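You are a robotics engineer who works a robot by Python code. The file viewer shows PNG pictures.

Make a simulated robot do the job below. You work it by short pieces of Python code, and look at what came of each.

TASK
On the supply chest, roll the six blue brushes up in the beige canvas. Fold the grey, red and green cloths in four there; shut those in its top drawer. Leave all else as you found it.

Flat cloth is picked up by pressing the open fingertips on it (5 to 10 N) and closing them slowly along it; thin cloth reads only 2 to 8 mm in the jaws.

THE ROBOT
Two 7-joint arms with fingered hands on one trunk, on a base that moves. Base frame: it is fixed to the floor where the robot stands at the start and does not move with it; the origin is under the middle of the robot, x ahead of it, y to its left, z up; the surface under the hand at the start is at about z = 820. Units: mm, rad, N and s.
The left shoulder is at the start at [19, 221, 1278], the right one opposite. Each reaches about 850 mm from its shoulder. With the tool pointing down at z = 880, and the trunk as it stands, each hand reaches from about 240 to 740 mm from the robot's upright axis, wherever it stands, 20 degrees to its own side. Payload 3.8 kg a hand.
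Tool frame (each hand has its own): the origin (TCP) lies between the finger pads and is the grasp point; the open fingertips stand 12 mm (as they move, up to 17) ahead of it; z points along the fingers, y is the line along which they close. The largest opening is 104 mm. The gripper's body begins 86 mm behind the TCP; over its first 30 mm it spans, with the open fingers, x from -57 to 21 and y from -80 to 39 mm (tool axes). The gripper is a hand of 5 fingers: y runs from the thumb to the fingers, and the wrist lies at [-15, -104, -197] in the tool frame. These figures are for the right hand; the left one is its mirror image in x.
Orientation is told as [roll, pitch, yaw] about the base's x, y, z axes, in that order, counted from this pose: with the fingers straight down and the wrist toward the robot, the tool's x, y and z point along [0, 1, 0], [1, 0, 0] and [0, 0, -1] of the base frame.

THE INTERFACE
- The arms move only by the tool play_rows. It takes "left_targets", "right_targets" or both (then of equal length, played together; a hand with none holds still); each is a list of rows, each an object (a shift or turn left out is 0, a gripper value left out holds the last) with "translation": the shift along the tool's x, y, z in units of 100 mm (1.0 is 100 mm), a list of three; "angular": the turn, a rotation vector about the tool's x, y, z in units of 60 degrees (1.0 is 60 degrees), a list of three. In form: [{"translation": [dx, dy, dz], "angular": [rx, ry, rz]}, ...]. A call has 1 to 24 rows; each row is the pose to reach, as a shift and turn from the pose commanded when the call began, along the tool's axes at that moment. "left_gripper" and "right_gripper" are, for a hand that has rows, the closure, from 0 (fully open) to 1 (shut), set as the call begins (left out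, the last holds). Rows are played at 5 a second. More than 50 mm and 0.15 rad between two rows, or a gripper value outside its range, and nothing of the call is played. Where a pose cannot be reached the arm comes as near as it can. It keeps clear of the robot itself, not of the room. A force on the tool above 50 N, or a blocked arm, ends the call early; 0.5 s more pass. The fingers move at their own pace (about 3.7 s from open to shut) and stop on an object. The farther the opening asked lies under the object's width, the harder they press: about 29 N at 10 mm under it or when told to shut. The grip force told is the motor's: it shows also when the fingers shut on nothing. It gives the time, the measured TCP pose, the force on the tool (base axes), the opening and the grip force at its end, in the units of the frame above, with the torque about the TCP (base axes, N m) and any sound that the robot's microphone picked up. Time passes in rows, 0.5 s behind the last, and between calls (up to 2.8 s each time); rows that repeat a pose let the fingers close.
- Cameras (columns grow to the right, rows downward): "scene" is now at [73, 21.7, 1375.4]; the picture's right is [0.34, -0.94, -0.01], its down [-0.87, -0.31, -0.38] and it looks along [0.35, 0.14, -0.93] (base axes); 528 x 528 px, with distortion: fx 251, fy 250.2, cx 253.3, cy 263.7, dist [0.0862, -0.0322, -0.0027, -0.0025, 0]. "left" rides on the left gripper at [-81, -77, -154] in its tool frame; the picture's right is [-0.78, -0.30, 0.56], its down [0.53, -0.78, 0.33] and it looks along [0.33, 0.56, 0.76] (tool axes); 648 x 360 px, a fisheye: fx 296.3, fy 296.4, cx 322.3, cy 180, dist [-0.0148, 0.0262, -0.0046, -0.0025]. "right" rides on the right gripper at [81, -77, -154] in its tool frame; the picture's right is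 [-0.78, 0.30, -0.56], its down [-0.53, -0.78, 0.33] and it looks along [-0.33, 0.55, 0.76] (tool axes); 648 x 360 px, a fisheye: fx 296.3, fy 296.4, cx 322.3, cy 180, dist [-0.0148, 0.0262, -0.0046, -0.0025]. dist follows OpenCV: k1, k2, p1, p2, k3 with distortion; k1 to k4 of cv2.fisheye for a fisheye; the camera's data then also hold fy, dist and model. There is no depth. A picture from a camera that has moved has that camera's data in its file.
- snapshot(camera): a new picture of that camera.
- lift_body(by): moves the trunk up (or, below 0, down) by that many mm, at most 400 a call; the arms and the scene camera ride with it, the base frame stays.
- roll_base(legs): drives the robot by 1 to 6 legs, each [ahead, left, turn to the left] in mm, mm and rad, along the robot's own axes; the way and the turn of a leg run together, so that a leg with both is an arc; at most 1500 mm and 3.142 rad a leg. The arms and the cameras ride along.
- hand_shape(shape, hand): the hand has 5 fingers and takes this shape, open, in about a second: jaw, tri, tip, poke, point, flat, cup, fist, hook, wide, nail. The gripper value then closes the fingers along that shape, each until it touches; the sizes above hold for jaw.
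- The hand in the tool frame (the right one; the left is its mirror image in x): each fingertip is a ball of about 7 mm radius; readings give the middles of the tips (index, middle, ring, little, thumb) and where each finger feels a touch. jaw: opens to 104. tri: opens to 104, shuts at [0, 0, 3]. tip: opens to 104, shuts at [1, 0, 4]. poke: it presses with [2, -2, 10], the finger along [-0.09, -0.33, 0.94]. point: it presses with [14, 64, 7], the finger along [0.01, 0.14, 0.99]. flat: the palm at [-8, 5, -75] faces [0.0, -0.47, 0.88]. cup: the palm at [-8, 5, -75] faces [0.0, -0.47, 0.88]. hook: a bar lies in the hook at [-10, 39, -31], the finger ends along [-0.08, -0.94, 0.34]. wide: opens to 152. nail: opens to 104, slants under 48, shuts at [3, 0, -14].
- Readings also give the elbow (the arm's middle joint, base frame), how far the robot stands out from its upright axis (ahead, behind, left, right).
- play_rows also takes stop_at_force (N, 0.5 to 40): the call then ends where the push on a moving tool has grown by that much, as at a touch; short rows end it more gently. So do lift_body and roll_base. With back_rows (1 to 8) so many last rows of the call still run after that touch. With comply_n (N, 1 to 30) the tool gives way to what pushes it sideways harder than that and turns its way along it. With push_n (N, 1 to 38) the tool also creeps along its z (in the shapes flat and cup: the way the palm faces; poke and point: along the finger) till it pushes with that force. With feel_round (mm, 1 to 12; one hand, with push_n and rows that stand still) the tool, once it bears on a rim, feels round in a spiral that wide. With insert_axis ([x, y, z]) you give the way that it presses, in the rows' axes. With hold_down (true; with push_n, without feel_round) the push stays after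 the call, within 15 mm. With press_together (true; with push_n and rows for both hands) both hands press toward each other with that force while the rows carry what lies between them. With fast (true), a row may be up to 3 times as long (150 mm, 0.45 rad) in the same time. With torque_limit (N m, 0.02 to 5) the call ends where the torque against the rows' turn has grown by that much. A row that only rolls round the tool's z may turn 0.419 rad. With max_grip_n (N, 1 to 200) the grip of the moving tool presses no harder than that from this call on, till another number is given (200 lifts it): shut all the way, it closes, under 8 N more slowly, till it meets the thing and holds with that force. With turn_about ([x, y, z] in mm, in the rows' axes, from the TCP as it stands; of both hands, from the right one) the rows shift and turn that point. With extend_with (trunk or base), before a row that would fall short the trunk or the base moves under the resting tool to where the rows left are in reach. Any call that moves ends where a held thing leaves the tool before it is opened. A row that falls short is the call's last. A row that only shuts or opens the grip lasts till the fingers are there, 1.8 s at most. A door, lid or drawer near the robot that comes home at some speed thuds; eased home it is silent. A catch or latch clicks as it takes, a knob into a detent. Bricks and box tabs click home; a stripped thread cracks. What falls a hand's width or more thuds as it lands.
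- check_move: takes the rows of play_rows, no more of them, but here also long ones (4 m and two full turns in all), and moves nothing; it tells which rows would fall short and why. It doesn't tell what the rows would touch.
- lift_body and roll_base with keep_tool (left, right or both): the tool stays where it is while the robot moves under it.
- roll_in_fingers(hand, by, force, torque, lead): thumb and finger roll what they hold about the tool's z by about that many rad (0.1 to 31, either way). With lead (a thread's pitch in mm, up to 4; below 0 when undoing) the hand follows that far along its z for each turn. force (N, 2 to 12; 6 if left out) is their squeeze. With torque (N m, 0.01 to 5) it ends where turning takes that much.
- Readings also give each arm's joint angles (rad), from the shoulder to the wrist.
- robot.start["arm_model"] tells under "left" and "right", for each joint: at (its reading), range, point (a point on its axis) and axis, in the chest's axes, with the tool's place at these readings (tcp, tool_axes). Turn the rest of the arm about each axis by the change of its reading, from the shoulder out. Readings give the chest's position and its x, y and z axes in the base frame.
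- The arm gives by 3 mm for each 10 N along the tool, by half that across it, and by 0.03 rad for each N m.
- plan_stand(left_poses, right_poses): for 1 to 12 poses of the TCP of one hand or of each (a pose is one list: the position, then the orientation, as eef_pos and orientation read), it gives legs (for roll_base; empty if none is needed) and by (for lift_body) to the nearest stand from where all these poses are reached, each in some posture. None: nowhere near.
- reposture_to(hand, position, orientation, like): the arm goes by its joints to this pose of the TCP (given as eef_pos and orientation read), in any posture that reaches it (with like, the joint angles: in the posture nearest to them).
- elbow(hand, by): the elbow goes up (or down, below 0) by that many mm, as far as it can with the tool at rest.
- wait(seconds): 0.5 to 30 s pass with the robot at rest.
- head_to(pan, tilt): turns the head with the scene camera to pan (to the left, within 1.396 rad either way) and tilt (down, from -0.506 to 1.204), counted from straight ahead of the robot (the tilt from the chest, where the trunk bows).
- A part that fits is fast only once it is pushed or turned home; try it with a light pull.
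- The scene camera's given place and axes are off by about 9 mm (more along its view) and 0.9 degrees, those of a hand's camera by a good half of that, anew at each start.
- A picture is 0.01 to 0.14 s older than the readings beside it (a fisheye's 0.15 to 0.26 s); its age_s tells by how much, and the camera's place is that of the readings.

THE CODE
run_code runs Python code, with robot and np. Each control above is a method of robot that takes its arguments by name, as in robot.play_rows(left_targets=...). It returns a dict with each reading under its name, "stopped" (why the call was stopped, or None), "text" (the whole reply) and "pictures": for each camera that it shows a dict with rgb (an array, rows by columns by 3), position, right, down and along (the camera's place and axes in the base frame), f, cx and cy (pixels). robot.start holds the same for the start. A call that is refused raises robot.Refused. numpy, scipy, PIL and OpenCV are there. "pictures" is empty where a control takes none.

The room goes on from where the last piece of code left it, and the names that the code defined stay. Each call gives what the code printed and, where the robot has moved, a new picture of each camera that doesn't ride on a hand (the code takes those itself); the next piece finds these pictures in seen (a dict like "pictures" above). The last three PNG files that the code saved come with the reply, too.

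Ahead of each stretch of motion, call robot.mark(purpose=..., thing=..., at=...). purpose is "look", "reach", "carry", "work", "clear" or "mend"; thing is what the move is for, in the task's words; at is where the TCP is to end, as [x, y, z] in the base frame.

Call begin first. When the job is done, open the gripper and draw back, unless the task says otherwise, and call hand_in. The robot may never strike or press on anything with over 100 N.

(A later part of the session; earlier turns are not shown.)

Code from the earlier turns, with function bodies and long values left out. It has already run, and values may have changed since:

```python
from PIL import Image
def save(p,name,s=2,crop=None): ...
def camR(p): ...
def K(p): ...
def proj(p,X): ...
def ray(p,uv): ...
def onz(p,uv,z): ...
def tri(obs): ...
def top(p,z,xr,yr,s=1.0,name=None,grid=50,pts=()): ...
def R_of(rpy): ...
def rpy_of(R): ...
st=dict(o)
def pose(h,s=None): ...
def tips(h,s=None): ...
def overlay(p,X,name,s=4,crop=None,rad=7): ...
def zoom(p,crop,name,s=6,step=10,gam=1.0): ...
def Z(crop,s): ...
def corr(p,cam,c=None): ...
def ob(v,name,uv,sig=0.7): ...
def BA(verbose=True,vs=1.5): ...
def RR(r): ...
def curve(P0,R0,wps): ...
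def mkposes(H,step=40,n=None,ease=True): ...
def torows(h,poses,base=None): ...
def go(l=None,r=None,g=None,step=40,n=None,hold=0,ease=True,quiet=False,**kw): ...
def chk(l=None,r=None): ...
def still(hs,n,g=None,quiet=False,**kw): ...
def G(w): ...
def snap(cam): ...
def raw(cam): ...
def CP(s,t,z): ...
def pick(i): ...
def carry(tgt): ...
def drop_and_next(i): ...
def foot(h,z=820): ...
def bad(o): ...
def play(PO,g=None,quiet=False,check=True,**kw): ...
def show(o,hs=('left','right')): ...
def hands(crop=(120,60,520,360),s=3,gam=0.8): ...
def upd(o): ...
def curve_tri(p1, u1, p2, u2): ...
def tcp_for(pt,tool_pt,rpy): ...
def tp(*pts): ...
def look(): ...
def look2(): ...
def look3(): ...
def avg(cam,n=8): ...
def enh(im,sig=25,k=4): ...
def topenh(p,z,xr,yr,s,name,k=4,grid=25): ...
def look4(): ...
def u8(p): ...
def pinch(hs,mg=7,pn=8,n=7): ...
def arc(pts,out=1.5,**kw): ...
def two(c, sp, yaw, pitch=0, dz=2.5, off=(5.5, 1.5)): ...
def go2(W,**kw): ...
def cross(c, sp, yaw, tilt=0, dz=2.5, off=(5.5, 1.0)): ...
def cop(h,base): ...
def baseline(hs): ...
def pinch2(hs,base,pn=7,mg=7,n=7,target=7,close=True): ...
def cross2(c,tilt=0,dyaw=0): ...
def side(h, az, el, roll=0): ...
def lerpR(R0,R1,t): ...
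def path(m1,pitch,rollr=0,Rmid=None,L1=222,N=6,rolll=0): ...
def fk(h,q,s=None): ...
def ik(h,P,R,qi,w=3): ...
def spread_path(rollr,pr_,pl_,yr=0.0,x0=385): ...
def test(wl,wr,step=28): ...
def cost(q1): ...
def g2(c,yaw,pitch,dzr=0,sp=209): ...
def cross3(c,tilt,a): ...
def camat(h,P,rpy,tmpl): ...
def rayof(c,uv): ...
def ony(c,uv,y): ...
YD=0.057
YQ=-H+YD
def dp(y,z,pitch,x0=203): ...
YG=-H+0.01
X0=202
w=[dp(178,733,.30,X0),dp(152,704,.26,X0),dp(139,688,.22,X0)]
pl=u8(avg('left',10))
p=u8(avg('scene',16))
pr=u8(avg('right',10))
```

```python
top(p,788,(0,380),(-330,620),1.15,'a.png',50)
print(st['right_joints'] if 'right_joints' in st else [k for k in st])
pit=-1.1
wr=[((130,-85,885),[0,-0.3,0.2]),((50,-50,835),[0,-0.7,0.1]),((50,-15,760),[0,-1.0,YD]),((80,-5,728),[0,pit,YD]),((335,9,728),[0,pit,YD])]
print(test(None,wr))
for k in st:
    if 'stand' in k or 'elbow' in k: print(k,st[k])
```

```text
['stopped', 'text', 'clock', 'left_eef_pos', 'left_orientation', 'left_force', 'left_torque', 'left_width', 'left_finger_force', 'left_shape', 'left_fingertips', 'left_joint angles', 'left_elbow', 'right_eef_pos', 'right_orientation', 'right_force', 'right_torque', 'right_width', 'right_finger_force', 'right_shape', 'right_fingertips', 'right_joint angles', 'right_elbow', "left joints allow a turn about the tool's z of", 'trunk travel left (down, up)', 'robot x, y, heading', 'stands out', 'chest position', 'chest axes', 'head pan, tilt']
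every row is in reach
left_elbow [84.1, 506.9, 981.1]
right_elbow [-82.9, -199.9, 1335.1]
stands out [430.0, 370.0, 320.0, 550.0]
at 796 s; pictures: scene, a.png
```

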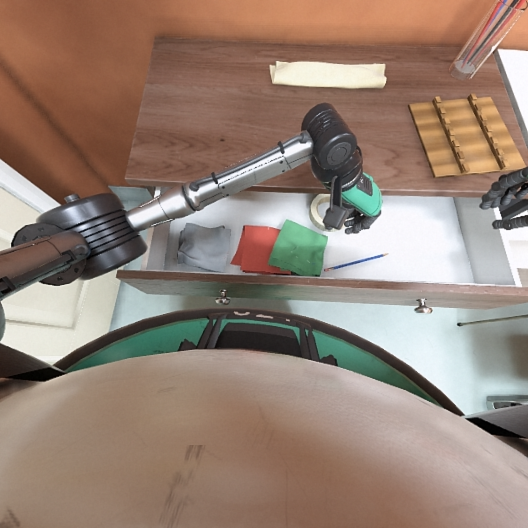

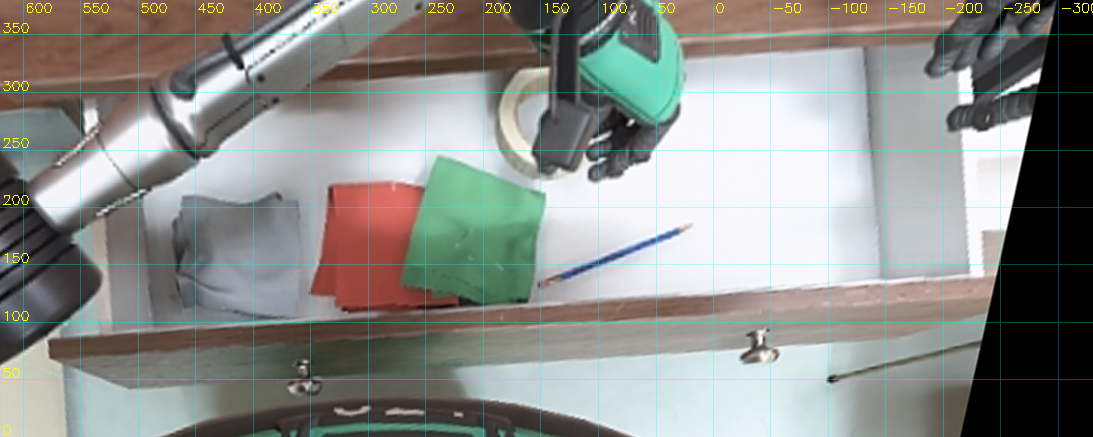

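```python
wr=[((135,-80,888),[0,-0.3,0.2]),((52,-35,838),[0,-0.7,0.1]),((48,8,765),[0,-1.0,YD]),((78,18,730),[0,pit,YD])]
wl=[((222,165,880),[0,0.04,-1.45]),((215,260,915),[0,0,-1.25]),((205,360,930),[0,0,-1.0]),((200,420,935),[0,0,-0.85])]
print(test(wl,wr))
print(test(None,wr+[((335,33,730),[0,pit,YD])]))
robot.mark(purpose='reach',thing='top drawer',at=[78,18,730])
o=go(l=wl,r=wr,g={'right':G(4)},step=34)
print(st['right_elbow'],st['right_joint angles']); print(tips('right'))
pr=u8(avg('right',6)); zoom(pr,(0,0,648,360),'a.png',1.8,40,0.8)
p=u8(avg('scene',10)); top(p,675,(110,340),(90,540),2.4,'b.png',50)
```

```text
every row is in reach
every row is in reach
t 801.1 stopped: None
  left [199.3, 419.2, 934.5] [0.005, -0.003, -0.852] F [-0.1, 0.3, -0.4] w 24.8 ff 0.0
  right [76.9, 16.4, 730.3] [0.002, -1.101, 0.054] F [-0.9, -0.7, -2.1] w 3.6 ff 0.0
[-96.1, -163.0, 1014.0] [0.171, 0.97, -1.798, 1.557, -1.665, -1.843, 2.538]
[[ 83.903  23.295 737.103]
 [ 85.216   6.142 736.683]
 [ 83.775 -10.366 738.427]
 [ 73.292 -26.282 746.533]
 [ 75.219  15.814 721.187]]
at 801 s; pictures: scene, a.png, b.png
```

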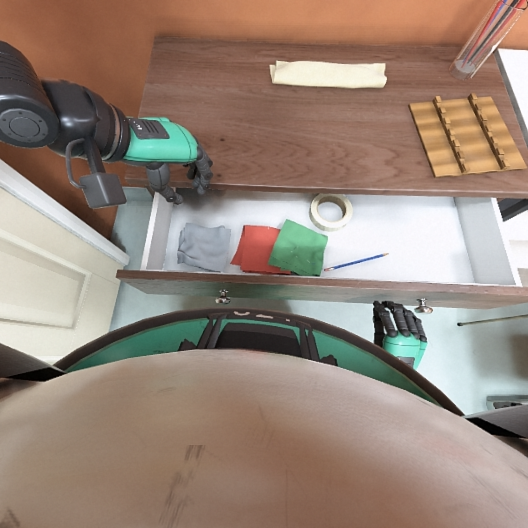

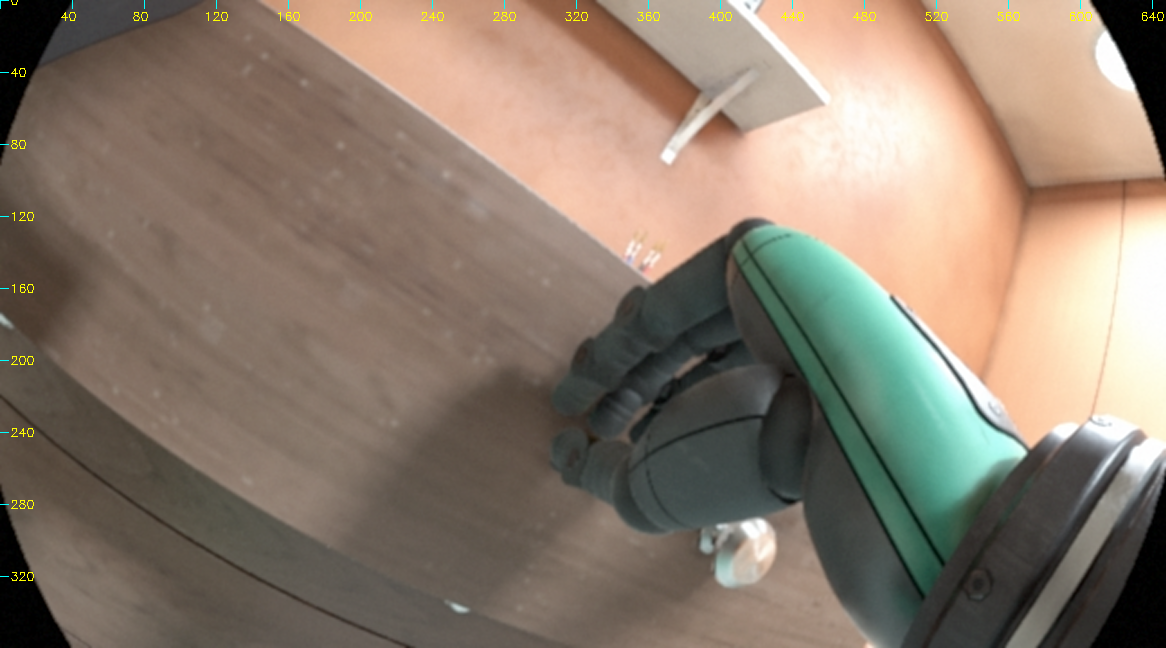

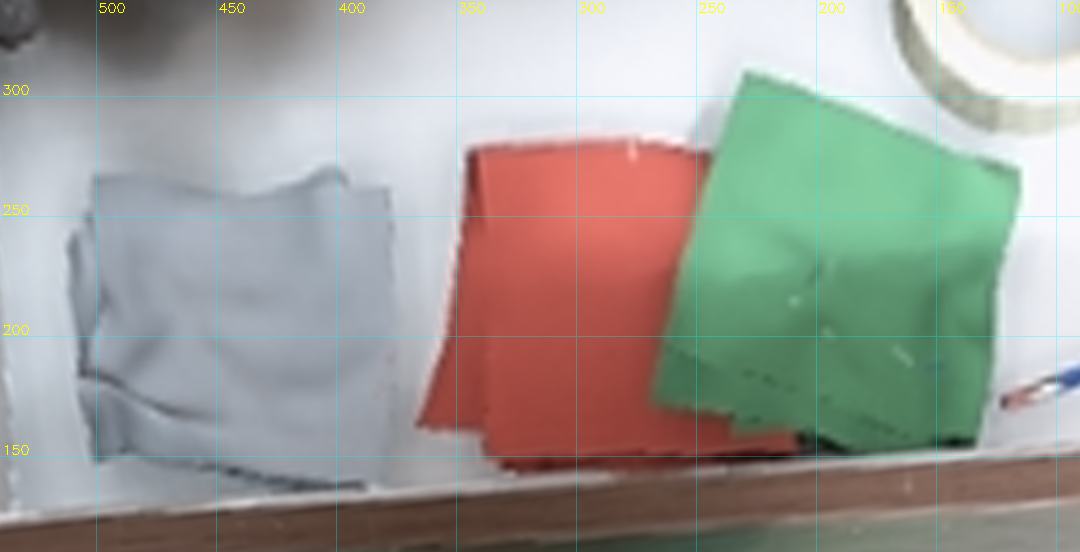

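```python
pl=u8(avg('left',20)); p=u8(avg('scene',24))
def enh(im,name,lo=None,hi=None):
    im=im.astype(np.float32); lo=np.percentile(im,2) if lo is None else lo; hi=np.percentile(im,99) if hi is None else hi
    Image.fromarray(np.clip((im-lo)/(hi-lo)*255,0,255).astype(np.uint8)).save(name)
enh(top(p,675,(125,290),(360,535),5),'a.png',90,235)
enh(top(pl,675,(125,290),(360,535),5),'b.png')
zoom(pl,(0,0,648,360),'c.png',1.8,40,0.8)
```

```text
at 801 s; pictures: a.png, b.png, c.png
```

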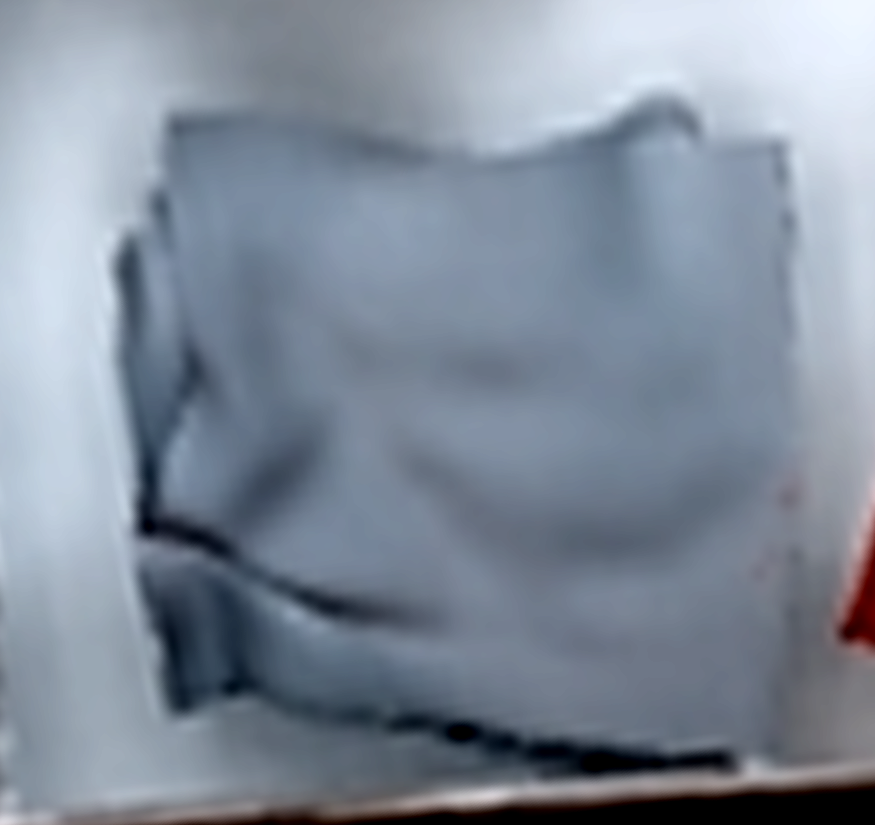

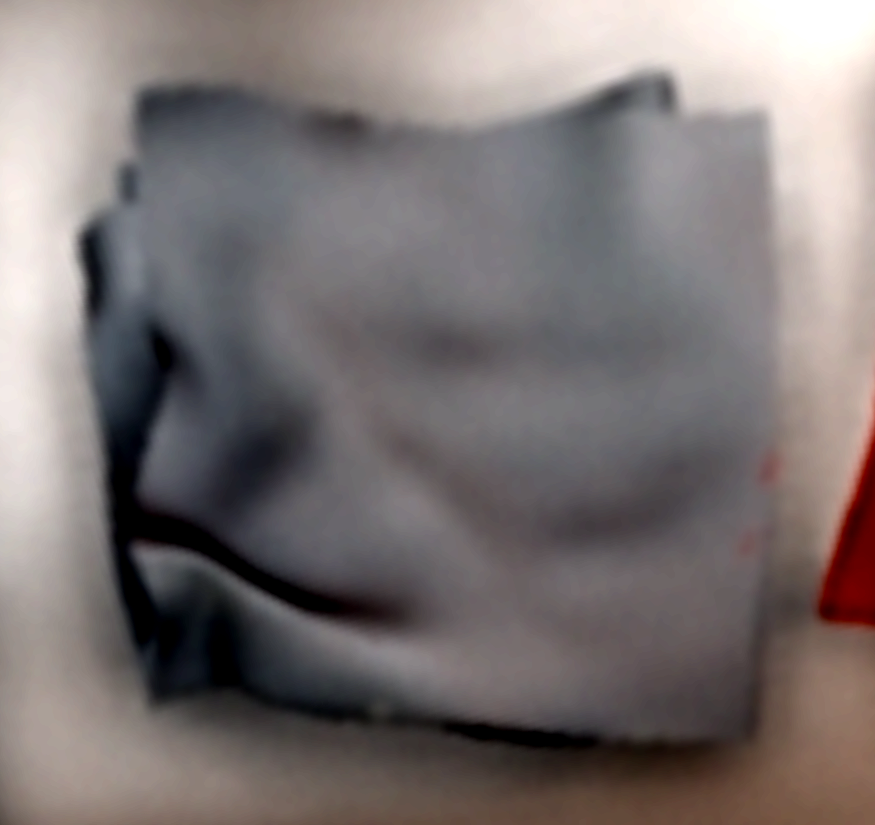

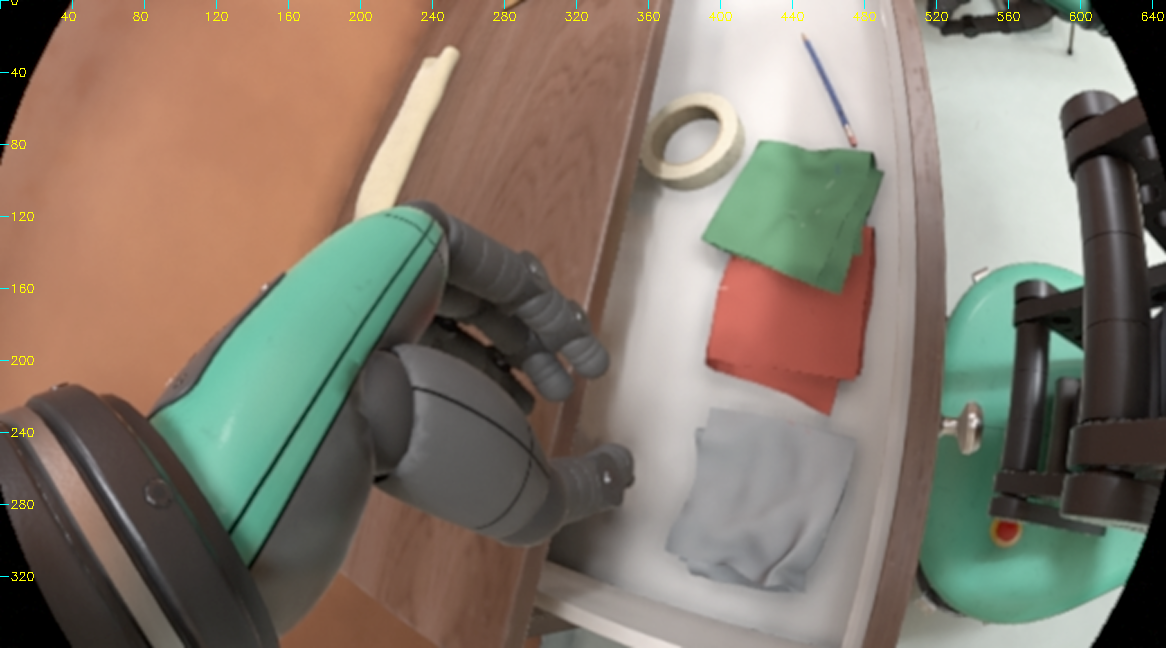

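```python
robot.mark(purpose='work',thing='top drawer',at=[320,31,730])
P0=np.array([77,17,730.]); u=np.array([np.cos(YD),np.sin(YD),0])
o=go(r=[(P0+u*218,[0,pit,YD])],step=12)
if not o.get('stopped'):
    o=go(r=[(P0+u*262,[0,pit,YD])],n=11,ease=False,stop_at_force=14)
print(o['text'][:600])
pr=u8(avg('right',6)); zoom(pr,(0,0,648,360),'a.png',1.8,40,0.8)
```

```text
t 806.2 stopped: None
  right [287.5, 31.2, 728.2] [0.003, -1.098, 0.057] F [-15.5, -0.1, -4.2] w 5.0 ff 0.1
  * right_touch [[4.6, 10.0, 11.5], [-7.7, 15.2, 9.1], None, None, None]
t 808.8 stopped: stopped in row 10 (right hand): the force on the tool changed by as much as was asked; the commanded pose now lies on the row's line, as far along as the tool got
  right [316.1, 32.5, 727.8] [0.005, -1.098, 0.062] F [-14.1, -1.9, -5.0] w 3.6 ff 0.0
  * right_touch [[3.7, 13.1, 12.1], [-8.9, 16.2, 10.6], None, None, None]
  * heard click
clock: 808.8
left_eef_pos: [198.6, 419.4, 935.4]
left_orientation: [0.005, -0.003, -0.852]
left_force: [0.1, 0.4, -0.3]
left_torque: [-0.05, -0.01, -0.02]
left_width: 24.8
left_finger_force: 0.1
left_shape: jaw
left_fingertips: [[-5.6, 19.9, 3.6], [10.3, 19.2, 4.2], [27.7, 19.5, 0.8], [43.2, 22.4, -12.5], [0.2, -21.6, 2.9]]
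left_joint angles: [0.178, 1.045, -0.323, 2.482, 1.014, -1.21, 0.099]
left_elbow: [-65.0, 751.8, 1053.0]
right_eef_pos: [316.1, 32.5, 727.8]
right_orientation: [0.005, -1.098, 0.062]
right_force: [-14.1, -1.9, -5.0]
right_torque: [0.09, -0.41, 0.15]
right_width: 3.6
right_f
at 809 s; pictures: scene, a.png
```

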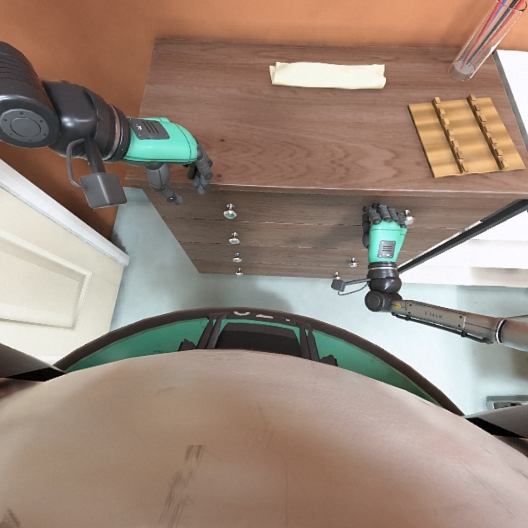

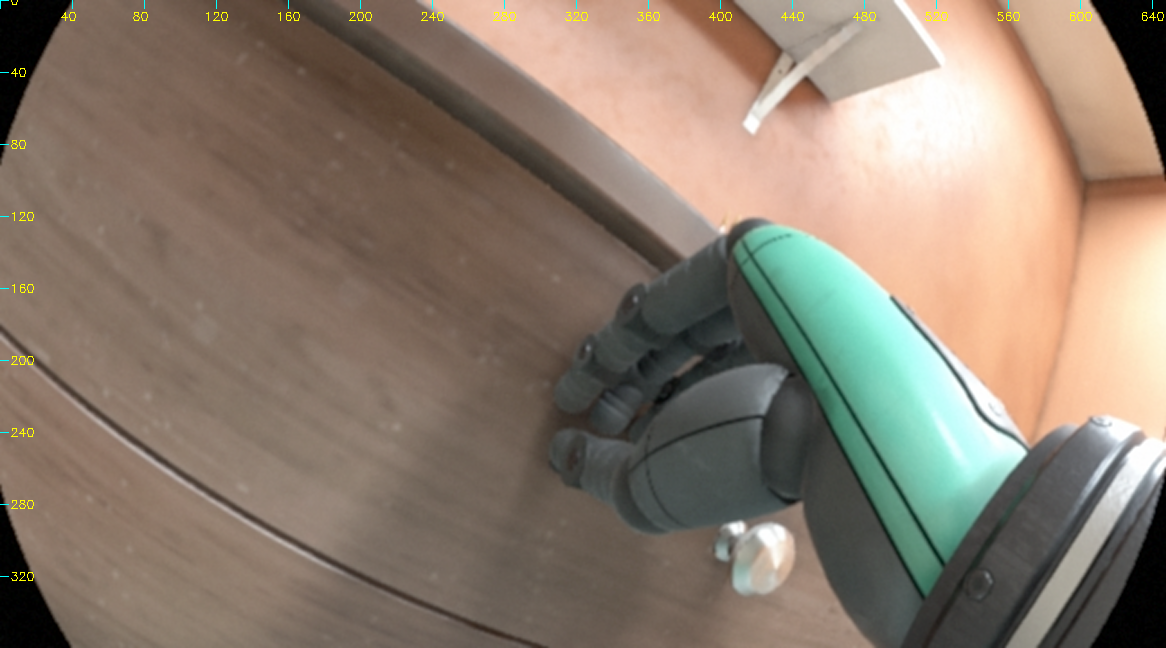

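```python
robot.mark(purpose='clear',thing='top drawer',at=[170,-20,850])
wr=[((275,28,732),[0,pit,YD]),((205,10,775),[0,-0.85,YD]),((170,-20,850),[0,-0.55,YD])]
wl=[((195,424,937),[0,0,-0.8]),((182,432,940),[0,-0.05,-0.7]),((165,440,942),[0,-0.12,-0.6])]
print(test(wl,wr))
o=go(r=[wr[0]],step=25,ease=False,n=2,quiet=True)
o=go(l=wl[1:],r=wr[1:],g=0,step=30,hold=4)
p=u8(avg('scene',20)); pr=u8(avg('right',12))
print(proj(p,[(286,379,715),(315,-72,717)]))
zoom(p,(110,170,480,300),'a.png',3.2,20,0.8)
zoom(p,(255,40,405,110),'b.png',7.5,10,1.2)
zoom(pr,(0,0,648,360),'c.png',1.8,40,0.8)
```

```text
left hand would fall short: row 3, 4, 5, 6, 7, 8, 9, 10 (row 3: joint 4 at its end (1 is at the shoulder); short by 3.0 mm and 0.017 rad; the last pose is in reach with t
Traceback (most recent call last):
  File "code259", line 6, in <module>
    o=go(l=wl[1:],r=wr[1:],g=0,step=30,hold=4)
  File "code7", line 56, in go
    return play(PO,g,quiet,**kw)
  File "code20", line 9, in play
    if 'short' in t or 'out of' in t: raise RuntimeError('check: '+t)
                                      ^^^^^^^^^^^^^^^^^^^^^^^^^^^^^^^
RuntimeError: check: left hand would fall short: row 2, 3, 4, 5, 6, 7, 8, 9, 10, 11, 12 (row 2: joint 4 at its end (1 is at the shoulder); short by 6.0 mm and 0.035 rad; the last pose is in reach with the trunk moved by 100.0 mm; with extend_with the robot looks for a place from which the rows are in reach)
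left fingertips at the last pose, as now bent (base frame): [[178.0, 425.0, 940.0], [188.0, 439.0, 940.0], [197.0, 453.0, 943.0], [207.0, 465.0, 957.0], [149.0, 452.0, 937.0]]
right fingertips at the last pose, as now bent (base frame): [[182.0, -13.0, 852.0], [180.0, -30.0, 852.0], [180.0, -46.0, 856.0], [176.0, -61.0, 867.0], [163.0, -20.0, 842.0]]
at 810 s; pictures: scene
```

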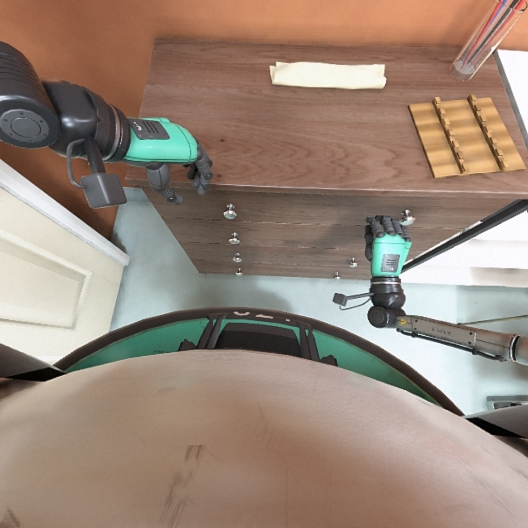

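```python
PO=mkposes({'right':wr[1:]},30,None,True)
PO['right']+= [PO['right'][-1]]*3
PO['left']=[pose('left')]*len(PO['right'])
o=play(PO,g=0)
p=u8(avg('scene',20)); pr=u8(avg('right',12))
print(proj(p,[(286,379,715),(315,-72,717)]))
zoom(p,(110,170,480,300),'a.png',3.2,20,0.8)
zoom(p,(255,40,405,110),'b.png',7.5,10,1.2)
zoom(pr,(0,0,648,360),'c.png',1.8,40,0.8)
```

```text
t 812.0 stopped: None
  right [168.9, -19.3, 850.4] [-0.005, -0.552, 0.056] F [0.2, -0.9, -1.7] w 97.2 ff 0.0
  left [200.0, 419.6, 934.8] [0.005, -0.003, -0.852] F [0.0, 0.4, -0.2] w 101.4 ff 0.1
  * left_mean force [0.06, 0.43, -0.23]
  * right_mean force [0.22, -0.88, -1.5]
[[230.164 213.738]
 [407.323 219.732]]
at 816 s; pictures: scene, a.png, b.png, c.png
```

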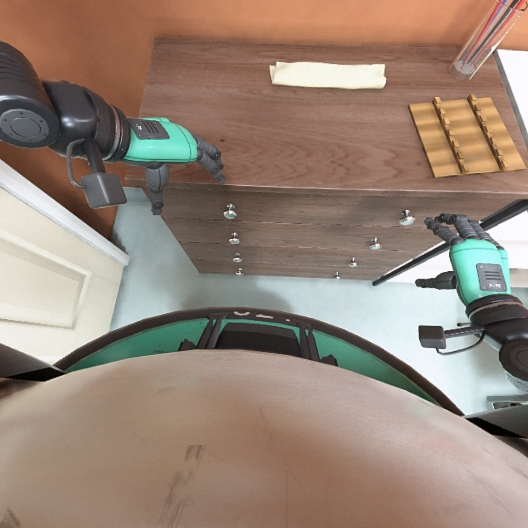

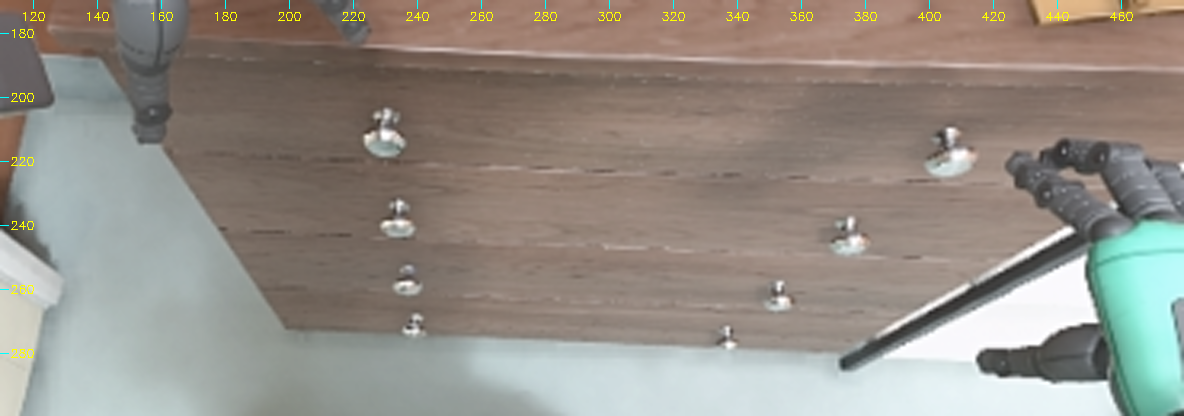

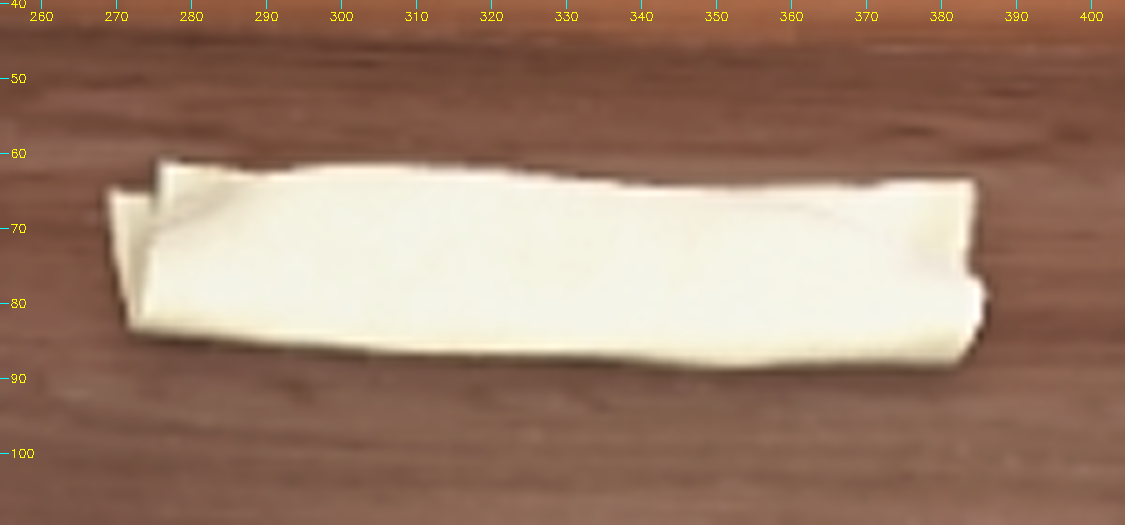

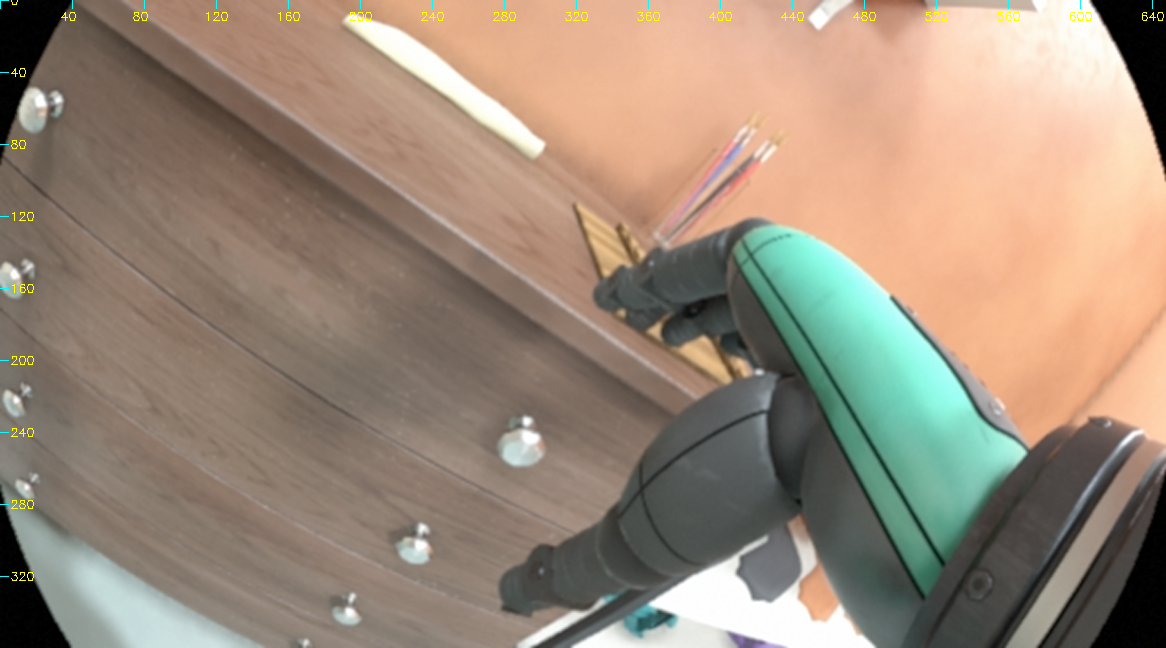

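Request:
hand_in()

```text
Handed in.
```

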